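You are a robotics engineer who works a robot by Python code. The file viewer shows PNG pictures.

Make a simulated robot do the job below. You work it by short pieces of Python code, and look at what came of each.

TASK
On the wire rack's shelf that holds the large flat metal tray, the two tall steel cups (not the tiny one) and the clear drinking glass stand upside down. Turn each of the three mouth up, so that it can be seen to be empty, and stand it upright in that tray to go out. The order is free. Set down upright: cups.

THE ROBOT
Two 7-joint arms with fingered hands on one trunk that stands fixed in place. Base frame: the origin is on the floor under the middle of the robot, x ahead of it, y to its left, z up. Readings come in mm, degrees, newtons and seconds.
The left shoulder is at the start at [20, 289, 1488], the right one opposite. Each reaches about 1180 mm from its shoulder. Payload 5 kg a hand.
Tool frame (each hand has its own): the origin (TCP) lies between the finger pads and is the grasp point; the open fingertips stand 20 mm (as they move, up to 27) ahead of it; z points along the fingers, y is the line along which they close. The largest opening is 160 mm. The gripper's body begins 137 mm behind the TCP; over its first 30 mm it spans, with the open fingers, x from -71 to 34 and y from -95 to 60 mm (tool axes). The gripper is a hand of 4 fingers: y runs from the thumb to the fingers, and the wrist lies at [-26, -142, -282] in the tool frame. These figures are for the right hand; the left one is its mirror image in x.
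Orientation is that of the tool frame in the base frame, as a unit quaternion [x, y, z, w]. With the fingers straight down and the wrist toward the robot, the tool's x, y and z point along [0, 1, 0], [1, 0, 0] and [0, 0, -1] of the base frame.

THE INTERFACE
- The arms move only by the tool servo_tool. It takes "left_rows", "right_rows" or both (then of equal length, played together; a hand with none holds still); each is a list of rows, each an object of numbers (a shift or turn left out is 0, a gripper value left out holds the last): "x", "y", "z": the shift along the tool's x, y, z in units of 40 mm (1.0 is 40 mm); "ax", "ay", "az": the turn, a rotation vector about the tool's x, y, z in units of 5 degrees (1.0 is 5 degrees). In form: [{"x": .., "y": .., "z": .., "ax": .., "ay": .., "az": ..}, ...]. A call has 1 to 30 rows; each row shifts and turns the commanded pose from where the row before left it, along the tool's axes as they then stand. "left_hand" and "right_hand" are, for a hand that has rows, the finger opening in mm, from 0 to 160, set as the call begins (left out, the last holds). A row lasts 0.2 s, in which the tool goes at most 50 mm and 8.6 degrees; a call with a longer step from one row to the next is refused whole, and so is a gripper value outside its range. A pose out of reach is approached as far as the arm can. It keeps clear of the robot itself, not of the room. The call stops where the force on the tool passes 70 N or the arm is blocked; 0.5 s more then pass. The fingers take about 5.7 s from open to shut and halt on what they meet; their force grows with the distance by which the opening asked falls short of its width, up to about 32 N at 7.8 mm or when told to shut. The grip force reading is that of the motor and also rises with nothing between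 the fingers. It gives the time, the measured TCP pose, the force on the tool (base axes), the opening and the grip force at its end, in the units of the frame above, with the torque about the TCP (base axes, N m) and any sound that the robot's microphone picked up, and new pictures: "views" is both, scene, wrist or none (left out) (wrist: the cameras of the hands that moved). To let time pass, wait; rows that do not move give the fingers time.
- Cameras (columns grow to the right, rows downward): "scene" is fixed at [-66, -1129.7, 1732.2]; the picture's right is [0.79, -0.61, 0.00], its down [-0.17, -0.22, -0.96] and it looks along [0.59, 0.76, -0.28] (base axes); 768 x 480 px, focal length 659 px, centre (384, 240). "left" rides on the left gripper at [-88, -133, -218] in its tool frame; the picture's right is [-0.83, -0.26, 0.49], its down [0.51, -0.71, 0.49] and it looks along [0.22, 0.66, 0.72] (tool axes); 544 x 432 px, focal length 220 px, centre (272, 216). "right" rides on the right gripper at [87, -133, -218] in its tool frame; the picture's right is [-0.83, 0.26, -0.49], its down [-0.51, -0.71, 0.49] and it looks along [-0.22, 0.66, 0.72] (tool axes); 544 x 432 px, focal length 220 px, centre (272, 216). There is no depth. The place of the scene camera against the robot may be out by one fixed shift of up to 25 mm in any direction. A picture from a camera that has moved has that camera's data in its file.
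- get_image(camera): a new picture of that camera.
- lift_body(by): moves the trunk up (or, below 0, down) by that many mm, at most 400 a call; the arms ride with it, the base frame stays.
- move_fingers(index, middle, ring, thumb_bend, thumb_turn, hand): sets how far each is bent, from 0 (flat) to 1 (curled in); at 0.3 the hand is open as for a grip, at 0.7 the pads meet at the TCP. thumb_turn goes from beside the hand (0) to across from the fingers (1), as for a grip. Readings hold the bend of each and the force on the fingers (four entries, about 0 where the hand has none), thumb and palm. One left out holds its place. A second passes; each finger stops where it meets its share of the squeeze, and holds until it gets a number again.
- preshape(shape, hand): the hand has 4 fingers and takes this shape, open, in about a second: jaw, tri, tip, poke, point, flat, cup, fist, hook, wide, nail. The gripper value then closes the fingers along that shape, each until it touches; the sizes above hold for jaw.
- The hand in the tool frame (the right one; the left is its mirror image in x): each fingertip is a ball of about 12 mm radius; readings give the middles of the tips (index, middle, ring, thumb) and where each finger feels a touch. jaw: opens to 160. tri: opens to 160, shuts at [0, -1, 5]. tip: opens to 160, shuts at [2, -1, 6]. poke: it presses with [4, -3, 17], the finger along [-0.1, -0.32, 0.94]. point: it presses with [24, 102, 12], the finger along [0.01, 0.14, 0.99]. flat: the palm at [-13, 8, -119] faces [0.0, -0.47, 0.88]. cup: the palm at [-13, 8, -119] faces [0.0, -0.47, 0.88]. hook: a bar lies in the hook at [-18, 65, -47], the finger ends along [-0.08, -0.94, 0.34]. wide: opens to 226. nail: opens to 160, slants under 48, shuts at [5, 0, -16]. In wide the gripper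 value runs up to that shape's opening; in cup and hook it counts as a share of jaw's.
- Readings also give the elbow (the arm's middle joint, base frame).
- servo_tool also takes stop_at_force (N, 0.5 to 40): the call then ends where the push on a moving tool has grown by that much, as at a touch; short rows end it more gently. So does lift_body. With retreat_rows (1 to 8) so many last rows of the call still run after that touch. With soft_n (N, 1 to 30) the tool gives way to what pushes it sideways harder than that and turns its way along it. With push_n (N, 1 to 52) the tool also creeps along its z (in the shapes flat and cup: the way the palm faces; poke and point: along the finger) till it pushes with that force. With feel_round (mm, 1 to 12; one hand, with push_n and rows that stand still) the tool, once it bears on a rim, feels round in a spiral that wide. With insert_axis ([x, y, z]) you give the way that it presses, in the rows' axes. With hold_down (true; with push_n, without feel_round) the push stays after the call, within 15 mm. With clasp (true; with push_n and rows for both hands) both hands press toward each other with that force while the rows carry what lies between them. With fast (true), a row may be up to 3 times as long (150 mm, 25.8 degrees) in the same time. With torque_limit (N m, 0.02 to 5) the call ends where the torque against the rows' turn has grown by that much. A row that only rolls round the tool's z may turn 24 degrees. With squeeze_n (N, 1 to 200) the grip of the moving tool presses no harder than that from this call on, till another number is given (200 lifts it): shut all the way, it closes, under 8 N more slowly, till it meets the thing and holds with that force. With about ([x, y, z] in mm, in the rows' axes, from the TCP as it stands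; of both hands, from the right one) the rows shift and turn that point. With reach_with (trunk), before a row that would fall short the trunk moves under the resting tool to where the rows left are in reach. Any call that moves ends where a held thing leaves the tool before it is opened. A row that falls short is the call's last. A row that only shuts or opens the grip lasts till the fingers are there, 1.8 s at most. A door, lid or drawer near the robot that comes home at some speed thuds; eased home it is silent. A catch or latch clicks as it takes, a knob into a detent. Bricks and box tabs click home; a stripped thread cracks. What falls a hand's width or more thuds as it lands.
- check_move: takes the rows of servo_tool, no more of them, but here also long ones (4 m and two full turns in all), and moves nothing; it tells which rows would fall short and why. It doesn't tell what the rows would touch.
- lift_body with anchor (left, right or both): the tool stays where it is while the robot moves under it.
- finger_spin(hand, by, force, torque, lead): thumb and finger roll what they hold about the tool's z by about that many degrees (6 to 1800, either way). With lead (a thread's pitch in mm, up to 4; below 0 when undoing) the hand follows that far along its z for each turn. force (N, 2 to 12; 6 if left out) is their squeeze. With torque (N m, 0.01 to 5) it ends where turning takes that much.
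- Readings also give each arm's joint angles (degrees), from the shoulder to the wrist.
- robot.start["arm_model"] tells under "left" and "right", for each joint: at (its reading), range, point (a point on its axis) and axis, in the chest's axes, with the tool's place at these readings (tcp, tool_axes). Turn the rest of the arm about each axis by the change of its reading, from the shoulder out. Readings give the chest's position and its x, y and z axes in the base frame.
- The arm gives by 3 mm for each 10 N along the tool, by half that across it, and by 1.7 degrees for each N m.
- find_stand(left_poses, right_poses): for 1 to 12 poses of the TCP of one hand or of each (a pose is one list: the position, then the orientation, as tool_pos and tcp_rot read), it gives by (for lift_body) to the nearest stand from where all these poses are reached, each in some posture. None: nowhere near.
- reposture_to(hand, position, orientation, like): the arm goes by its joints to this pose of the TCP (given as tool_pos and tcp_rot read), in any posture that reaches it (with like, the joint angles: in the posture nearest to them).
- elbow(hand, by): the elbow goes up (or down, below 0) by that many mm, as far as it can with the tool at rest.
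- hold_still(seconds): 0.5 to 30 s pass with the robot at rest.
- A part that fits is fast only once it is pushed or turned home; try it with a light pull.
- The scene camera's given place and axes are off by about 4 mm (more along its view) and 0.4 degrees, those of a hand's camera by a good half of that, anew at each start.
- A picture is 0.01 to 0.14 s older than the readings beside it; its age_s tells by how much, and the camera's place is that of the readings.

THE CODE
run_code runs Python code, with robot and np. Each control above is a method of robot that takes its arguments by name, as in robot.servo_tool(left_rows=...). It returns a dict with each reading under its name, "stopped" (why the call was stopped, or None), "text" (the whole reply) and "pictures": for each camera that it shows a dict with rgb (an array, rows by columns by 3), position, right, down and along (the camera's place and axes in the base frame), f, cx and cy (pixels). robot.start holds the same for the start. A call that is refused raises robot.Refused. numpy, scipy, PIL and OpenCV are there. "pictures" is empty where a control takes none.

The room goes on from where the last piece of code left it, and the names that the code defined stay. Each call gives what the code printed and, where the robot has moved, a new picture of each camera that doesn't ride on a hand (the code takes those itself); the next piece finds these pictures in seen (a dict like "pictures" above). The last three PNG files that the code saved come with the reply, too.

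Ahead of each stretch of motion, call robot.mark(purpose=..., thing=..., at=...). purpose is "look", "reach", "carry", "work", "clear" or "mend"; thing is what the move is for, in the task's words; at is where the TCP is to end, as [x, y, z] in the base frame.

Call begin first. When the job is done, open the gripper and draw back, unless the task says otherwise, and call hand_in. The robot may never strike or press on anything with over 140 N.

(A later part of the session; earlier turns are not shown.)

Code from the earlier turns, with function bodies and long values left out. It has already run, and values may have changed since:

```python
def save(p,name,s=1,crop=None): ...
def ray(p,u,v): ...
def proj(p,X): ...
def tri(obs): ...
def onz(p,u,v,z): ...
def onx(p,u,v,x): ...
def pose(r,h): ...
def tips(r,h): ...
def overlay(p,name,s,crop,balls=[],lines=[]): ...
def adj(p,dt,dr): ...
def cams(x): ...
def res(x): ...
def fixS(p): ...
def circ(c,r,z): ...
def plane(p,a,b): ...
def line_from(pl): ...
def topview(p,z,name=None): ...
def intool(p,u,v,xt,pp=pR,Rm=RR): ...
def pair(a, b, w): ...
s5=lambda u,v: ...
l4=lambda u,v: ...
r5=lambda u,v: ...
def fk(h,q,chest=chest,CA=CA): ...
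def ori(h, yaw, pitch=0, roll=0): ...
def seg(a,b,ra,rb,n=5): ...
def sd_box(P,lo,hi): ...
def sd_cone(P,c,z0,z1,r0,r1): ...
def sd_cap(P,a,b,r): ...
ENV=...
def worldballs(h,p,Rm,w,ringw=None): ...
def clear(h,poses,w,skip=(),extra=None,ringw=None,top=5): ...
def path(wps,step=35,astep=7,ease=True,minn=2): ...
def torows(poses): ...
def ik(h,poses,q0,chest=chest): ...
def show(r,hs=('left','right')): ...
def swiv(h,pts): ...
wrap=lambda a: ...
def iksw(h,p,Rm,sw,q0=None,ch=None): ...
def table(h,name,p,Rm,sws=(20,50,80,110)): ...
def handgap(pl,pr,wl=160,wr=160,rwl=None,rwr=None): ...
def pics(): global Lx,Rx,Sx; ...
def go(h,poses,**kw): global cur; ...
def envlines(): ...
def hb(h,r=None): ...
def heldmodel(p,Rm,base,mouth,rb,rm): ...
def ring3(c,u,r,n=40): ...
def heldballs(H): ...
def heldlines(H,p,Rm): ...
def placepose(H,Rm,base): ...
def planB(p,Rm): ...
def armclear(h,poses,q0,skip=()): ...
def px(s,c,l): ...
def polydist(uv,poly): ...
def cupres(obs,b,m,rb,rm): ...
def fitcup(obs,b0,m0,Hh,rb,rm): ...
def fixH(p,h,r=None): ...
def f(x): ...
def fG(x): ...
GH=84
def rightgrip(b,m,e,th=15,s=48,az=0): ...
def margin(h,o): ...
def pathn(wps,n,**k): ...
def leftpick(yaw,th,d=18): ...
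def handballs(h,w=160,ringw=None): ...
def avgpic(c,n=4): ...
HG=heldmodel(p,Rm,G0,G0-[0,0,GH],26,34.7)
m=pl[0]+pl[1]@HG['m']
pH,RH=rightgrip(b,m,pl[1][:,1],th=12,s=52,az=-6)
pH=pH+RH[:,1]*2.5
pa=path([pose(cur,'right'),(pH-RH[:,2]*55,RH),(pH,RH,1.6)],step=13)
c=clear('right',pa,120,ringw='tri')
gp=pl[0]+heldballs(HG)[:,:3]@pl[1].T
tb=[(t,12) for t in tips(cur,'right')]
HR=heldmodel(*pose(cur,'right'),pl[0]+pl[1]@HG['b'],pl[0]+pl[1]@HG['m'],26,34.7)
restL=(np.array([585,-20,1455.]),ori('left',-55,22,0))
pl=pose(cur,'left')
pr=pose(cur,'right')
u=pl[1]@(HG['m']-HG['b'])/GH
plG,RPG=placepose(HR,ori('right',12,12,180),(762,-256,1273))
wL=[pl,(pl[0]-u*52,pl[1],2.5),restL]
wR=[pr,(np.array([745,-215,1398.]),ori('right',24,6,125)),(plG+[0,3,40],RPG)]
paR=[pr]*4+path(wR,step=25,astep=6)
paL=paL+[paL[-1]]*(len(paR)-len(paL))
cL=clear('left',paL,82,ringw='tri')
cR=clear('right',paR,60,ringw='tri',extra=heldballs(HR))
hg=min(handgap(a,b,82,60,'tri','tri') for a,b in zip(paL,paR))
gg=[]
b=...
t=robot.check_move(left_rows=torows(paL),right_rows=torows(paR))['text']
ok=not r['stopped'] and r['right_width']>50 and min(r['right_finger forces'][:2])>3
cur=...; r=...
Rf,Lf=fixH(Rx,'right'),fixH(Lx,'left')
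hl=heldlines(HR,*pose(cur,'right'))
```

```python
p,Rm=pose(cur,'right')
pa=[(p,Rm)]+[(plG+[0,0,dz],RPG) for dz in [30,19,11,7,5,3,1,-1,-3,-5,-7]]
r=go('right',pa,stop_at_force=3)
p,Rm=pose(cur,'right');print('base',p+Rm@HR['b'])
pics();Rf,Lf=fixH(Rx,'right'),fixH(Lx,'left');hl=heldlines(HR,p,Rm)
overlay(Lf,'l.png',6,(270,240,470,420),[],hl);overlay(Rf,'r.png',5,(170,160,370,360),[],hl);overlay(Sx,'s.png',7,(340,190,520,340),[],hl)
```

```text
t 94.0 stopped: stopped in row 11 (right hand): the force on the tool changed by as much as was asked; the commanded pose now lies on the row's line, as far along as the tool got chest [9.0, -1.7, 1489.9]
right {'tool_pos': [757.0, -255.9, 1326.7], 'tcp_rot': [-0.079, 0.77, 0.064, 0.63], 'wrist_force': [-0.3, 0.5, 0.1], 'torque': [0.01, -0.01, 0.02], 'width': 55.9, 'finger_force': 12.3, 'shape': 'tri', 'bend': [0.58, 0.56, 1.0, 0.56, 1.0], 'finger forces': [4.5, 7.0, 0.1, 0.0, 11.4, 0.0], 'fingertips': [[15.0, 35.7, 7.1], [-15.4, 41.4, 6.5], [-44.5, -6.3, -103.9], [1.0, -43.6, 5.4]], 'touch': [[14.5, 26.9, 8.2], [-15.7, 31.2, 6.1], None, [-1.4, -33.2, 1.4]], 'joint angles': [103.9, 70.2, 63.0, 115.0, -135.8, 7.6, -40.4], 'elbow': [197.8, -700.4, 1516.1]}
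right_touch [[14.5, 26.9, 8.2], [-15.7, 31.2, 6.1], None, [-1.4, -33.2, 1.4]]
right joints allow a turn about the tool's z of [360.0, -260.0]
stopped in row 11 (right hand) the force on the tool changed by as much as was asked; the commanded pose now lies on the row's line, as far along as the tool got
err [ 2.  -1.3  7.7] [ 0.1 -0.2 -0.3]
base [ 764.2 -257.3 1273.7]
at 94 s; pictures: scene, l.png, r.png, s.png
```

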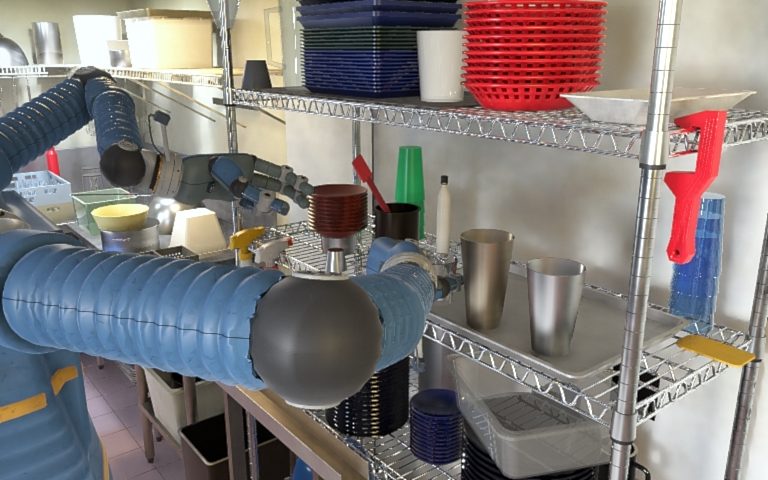

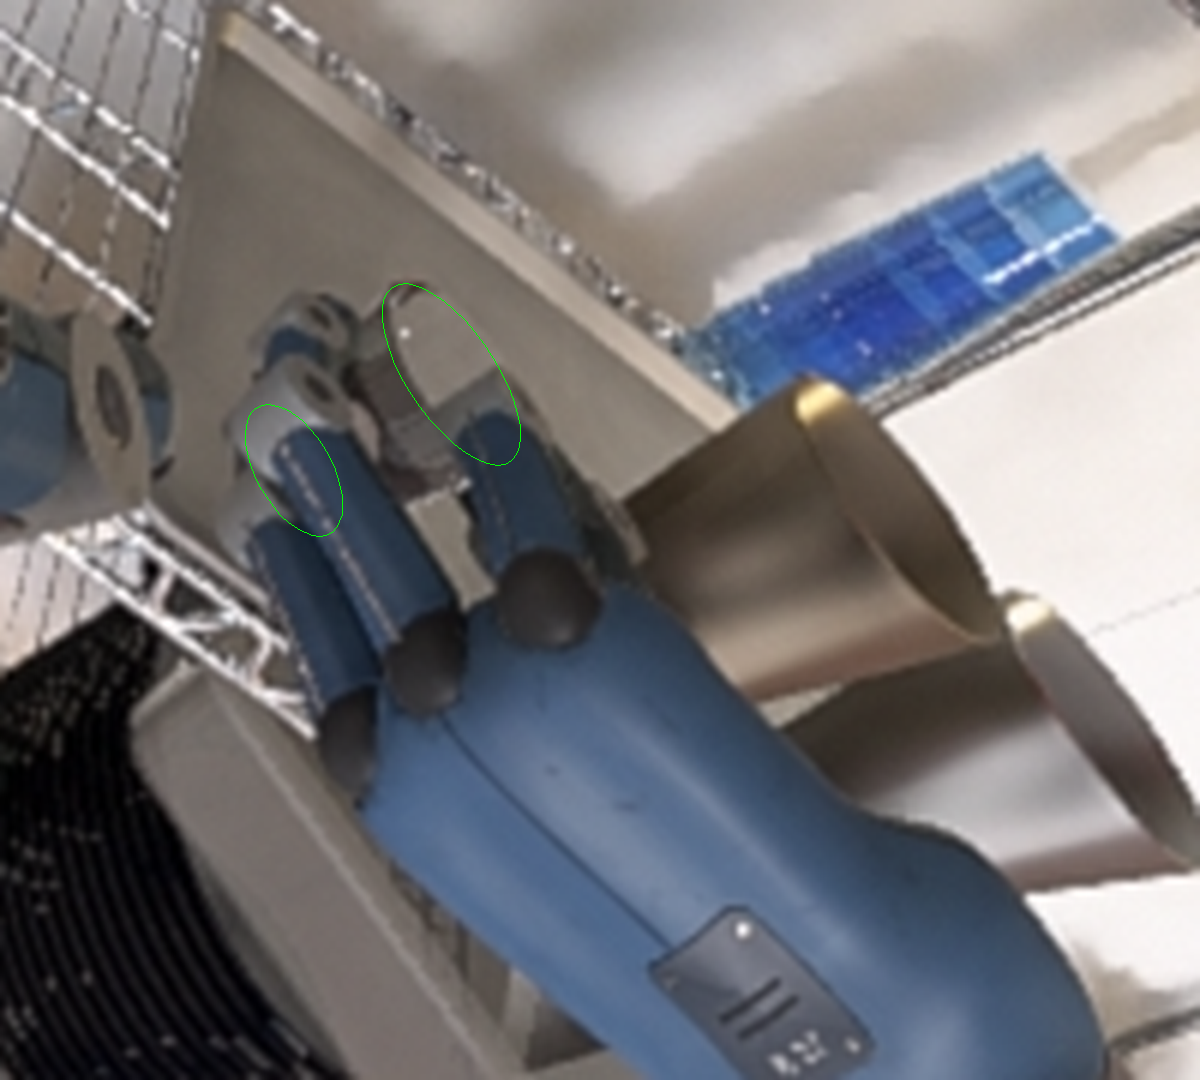

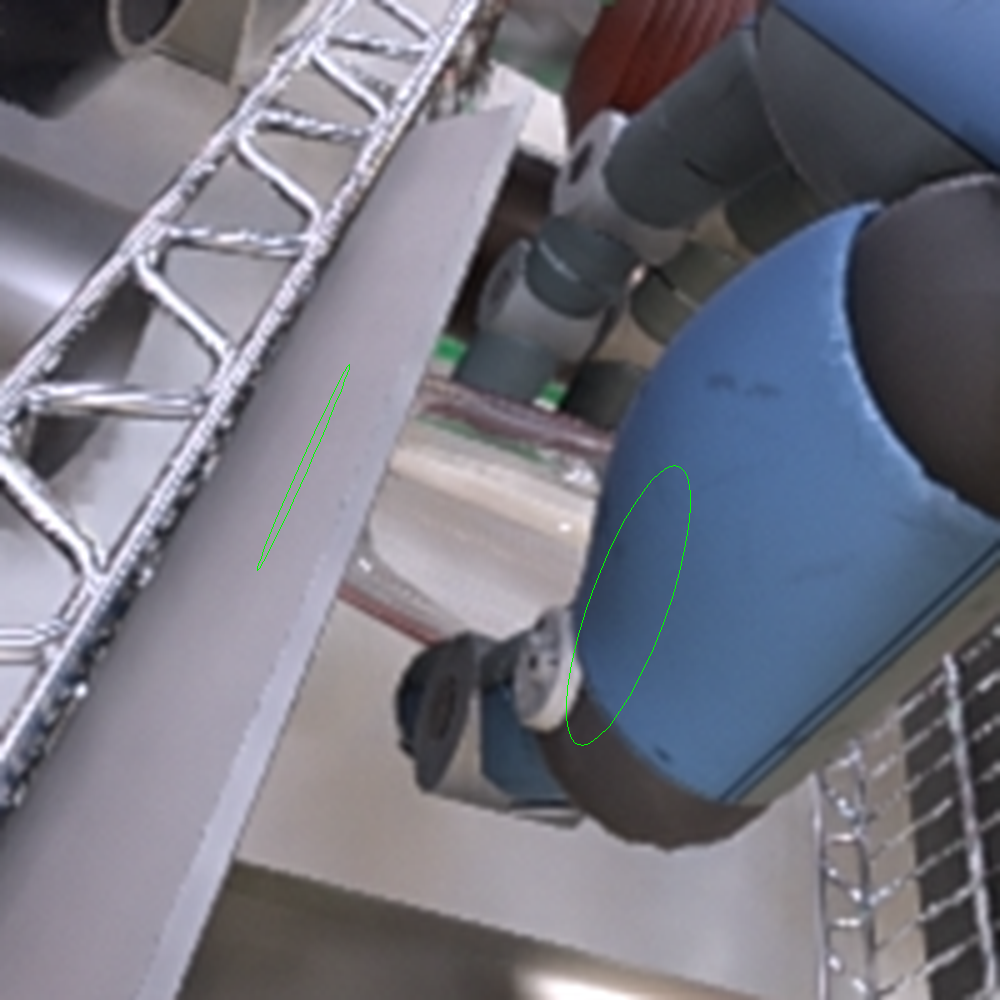

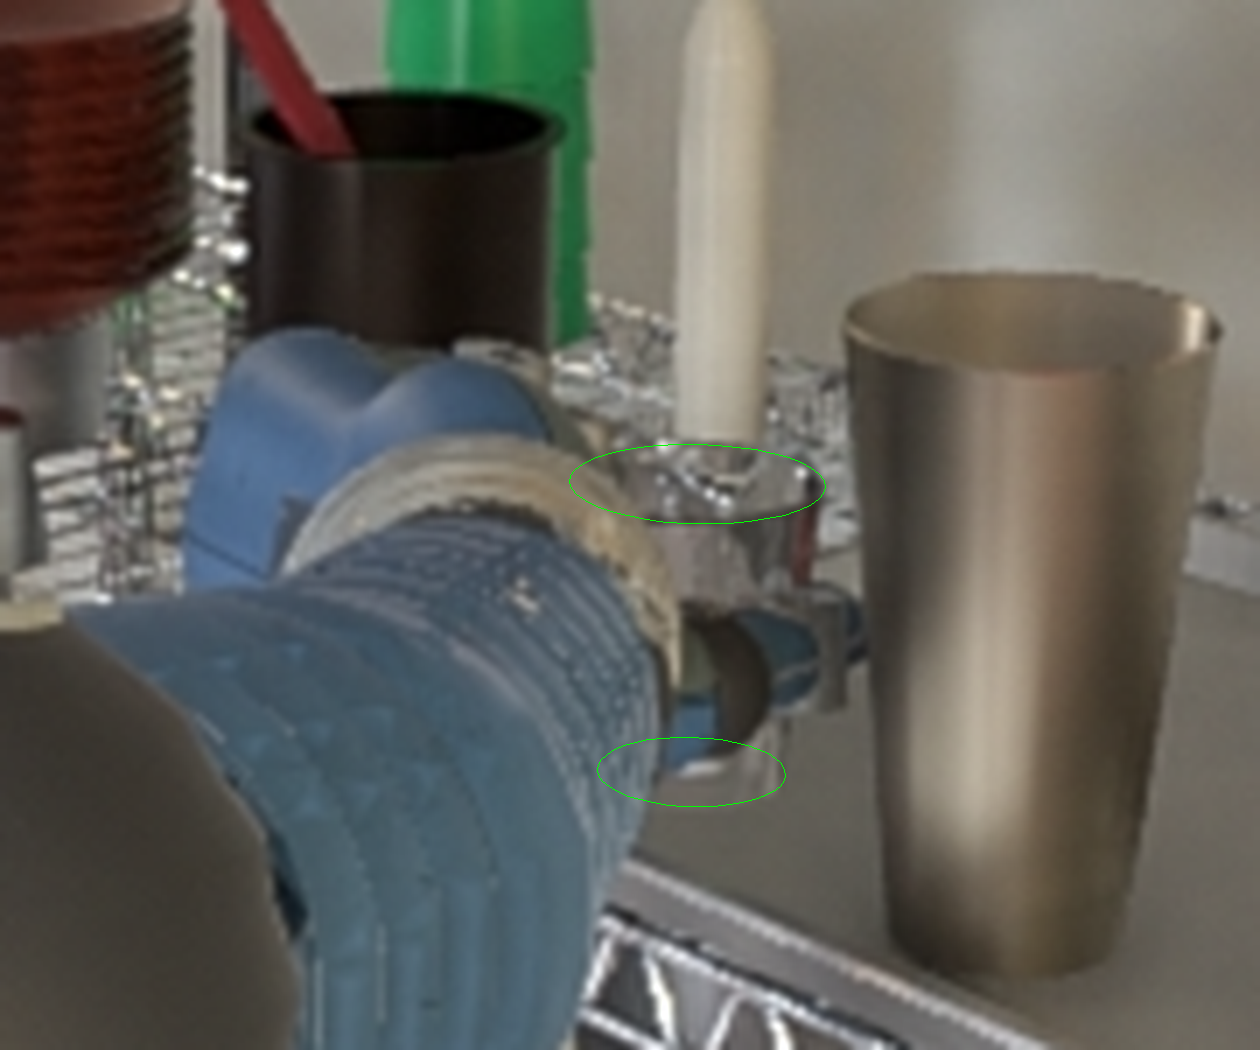

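```python
ENV['G']=(sd_cone,(763,-257),1273,1357,26,35)
p,Rm=pose(cur,'right');endR=np.array([590,-285,1345.])
pa=path([(p,Rm),(p+[-65,-7,14],Rm,1.6),(endR,ori('right',20,4,172))],step=28)
c=clear('right',pa,90,ringw='tri');t=robot.check_move(right_rows=torows(pa))['text'];print(c,t[:160])
if c[0][0]>6 and t.startswith('every'):
    robot.mark(purpose='clear',thing='clear drinking glass',at=endR.tolist())
    r=robot.servo_tool(right_rows=[{}],right_hand=90);cur=r;show(r,('right',))
    if r['right_width']>85 and max(r['right_finger forces'])<.6:
        r=go('right',pa)
pics();Rf,Lf=fixH(Rx,'right'),fixH(Lx,'left')
save(Lf,'l.png',5,(270,230,500,420));save(Sx,'s.png',3,(210,130,768,420));save(Rf,'r.png',2)
```

```text
[(9.2, 'G', 'thumb', 1), (10.2, 'rimL', 'idx', 0), (13.1, 'rimF', 'idx', 0), (17.2, 'B', 'thumb', 0), (26.1, 'floor', 'idx', 0)] every row is in reach
right fingertips at the last pose, as now bent (base frame): [[582.0, -247.0, 1334.0], [584.0, -246.0, 1364.0], [500.0, -332.0, 1395.0], [
t 95.3 stopped: None chest [9.0, -1.6, 1489.9]
right {'tool_pos': [757.0, -255.7, 1326.7], 'tcp_rot': [-0.079, 0.77, 0.064, 0.63], 'wrist_force': [0.2, -0.5, 1.0], 'mean force': [0.16, -0.08, 0.35], 'torque': [0.03, 0.03, 0.01], 'width': 88.9, 'finger_force': 0.2, 'shape': 'tri', 'bend': [0.48, 0.48, 0.95, 0.47, 1.0], 'finger forces': [0.0, 0.0, 0.0, 0.0, 0.1, 0.0], 'fingertips': [[14.4, 56.5, 6.6], [-14.9, 57.1, 7.3], [-44.8, -11.7, -87.9], [-0.5, -58.9, 5.4]], 'joint angles': [104.0, 70.2, 62.9, 115.0, -135.9, 7.6, -40.3], 'elbow': [197.8, -700.4, 1516.1]}
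left_mean force [-0.03, 0.23, 0.21]
right_mean force [0.16, -0.08, 0.35]
right joints allow a turn about the tool's z of [360.0, -260.0]
t 98.3 stopped: None chest [7.1, -4.0, 1489.4]
right {'tool_pos': [588.9, -285.0, 1344.8], 'tcp_rot': [-0.076, 0.727, 0.166, 0.661], 'wrist_force': [0.0, 0.3, 0.5], 'torque': [0.01, 0.0, 0.02], 'width': 90.1, 'finger_force': 0.1, 'shape': 'tri', 'bend': [0.48, 0.48, 0.95, 0.47, 1.0], 'finger forces': [0.0, 0.0, 0.0, 0.1, 0.0, 0.0], 'fingertips': [[14.4, 56.5, 6.6], [-14.9, 57.1, 7.3], [-45.5, -11.1, -86.5], [0.1, -59.5, 5.0]], 'joint angles': [118.2, 93.2, 44.9, 129.7, -156.6, 22.7, -28.7], 'elbow': [32.0, -738.2, 1465.5]}
right joints allow a turn about the tool's z of [140.0, 0.0]
err [-1.1  0.  -0.2] [0.1 0.1 0.1]
at 98 s; pictures: scene, l.png, s.png, r.png
```

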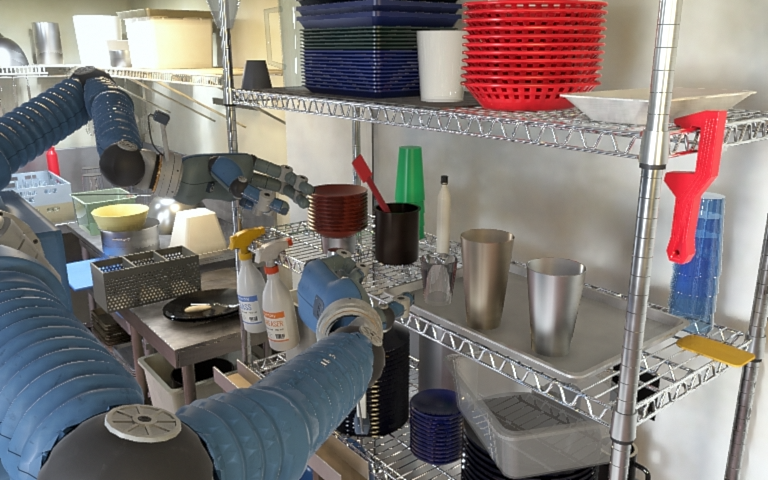

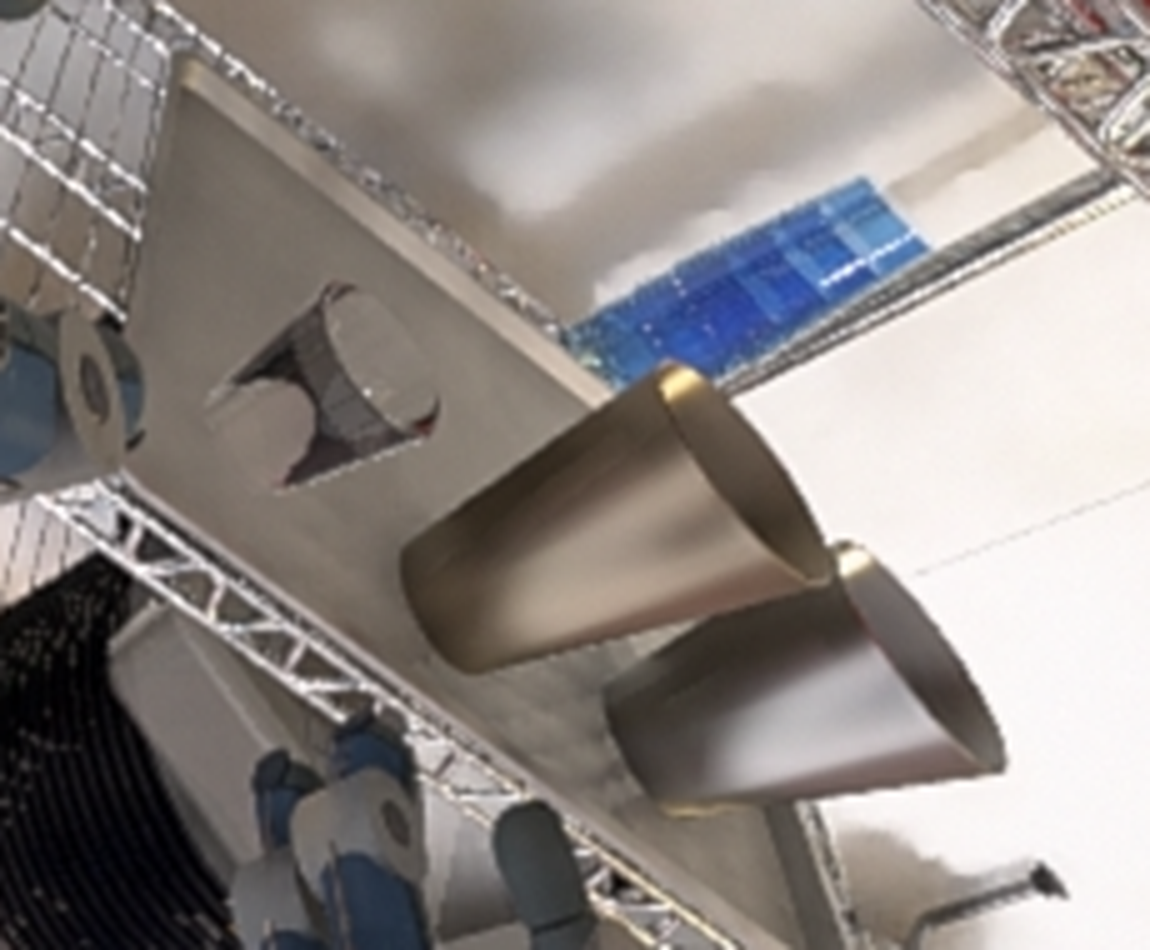

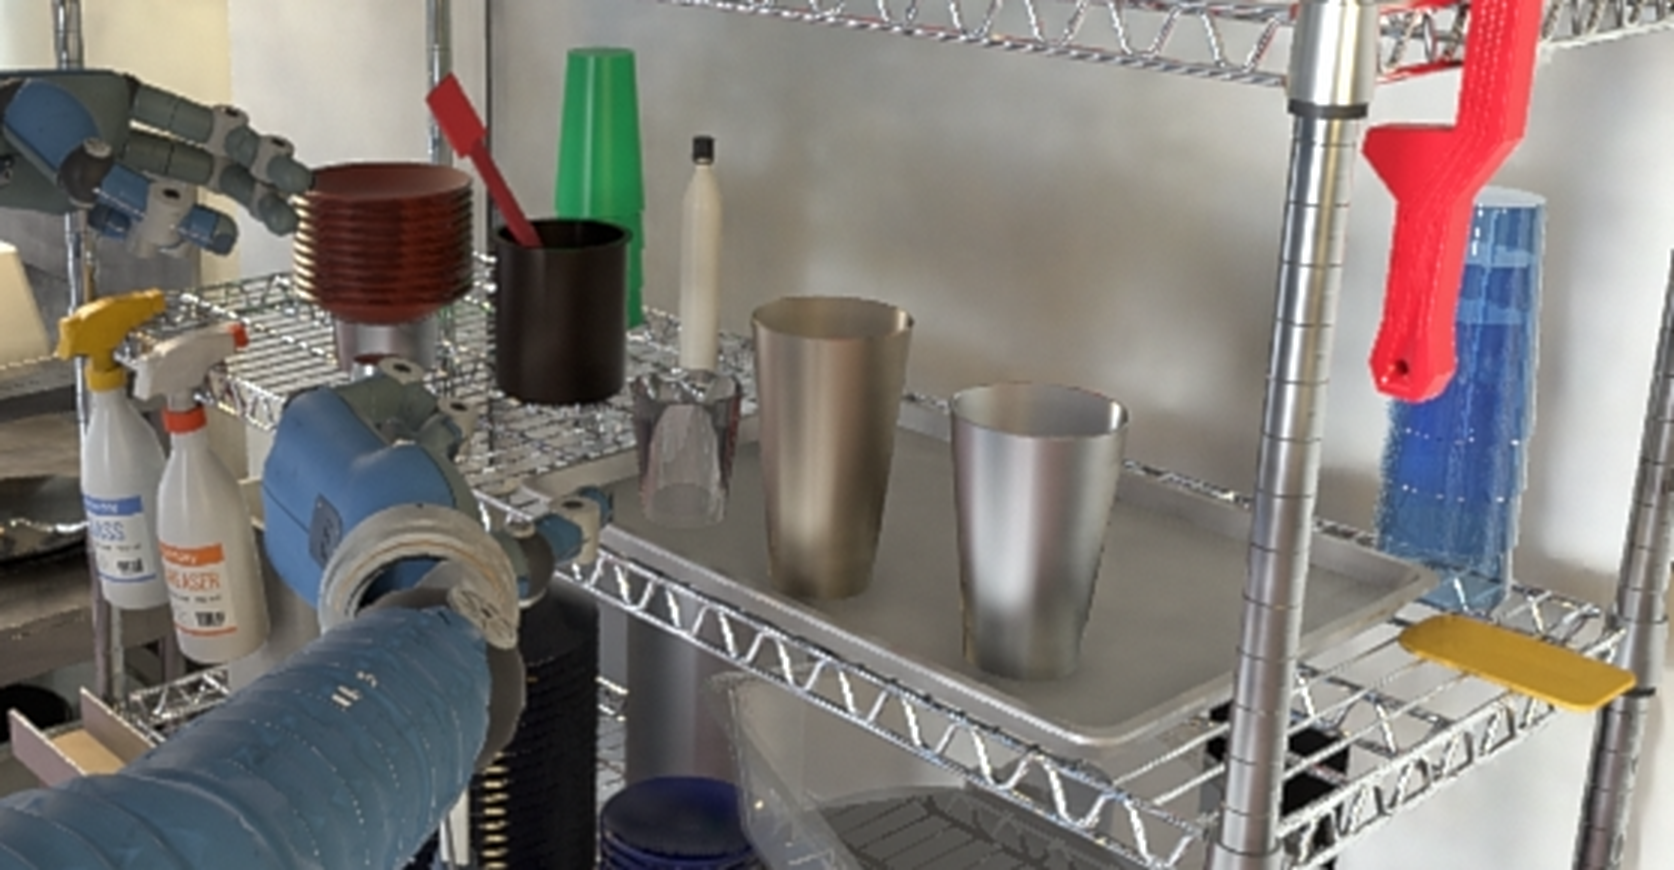

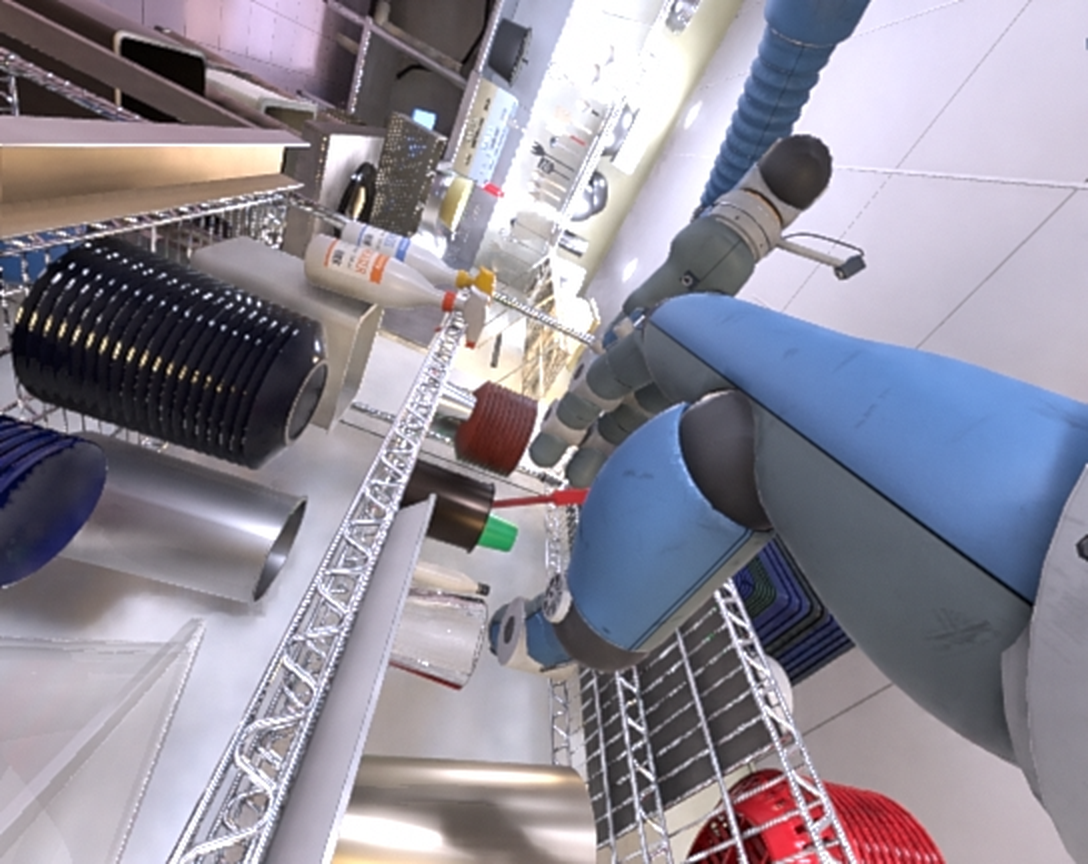

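Request:
hand_in()

```text
Handed in.
```

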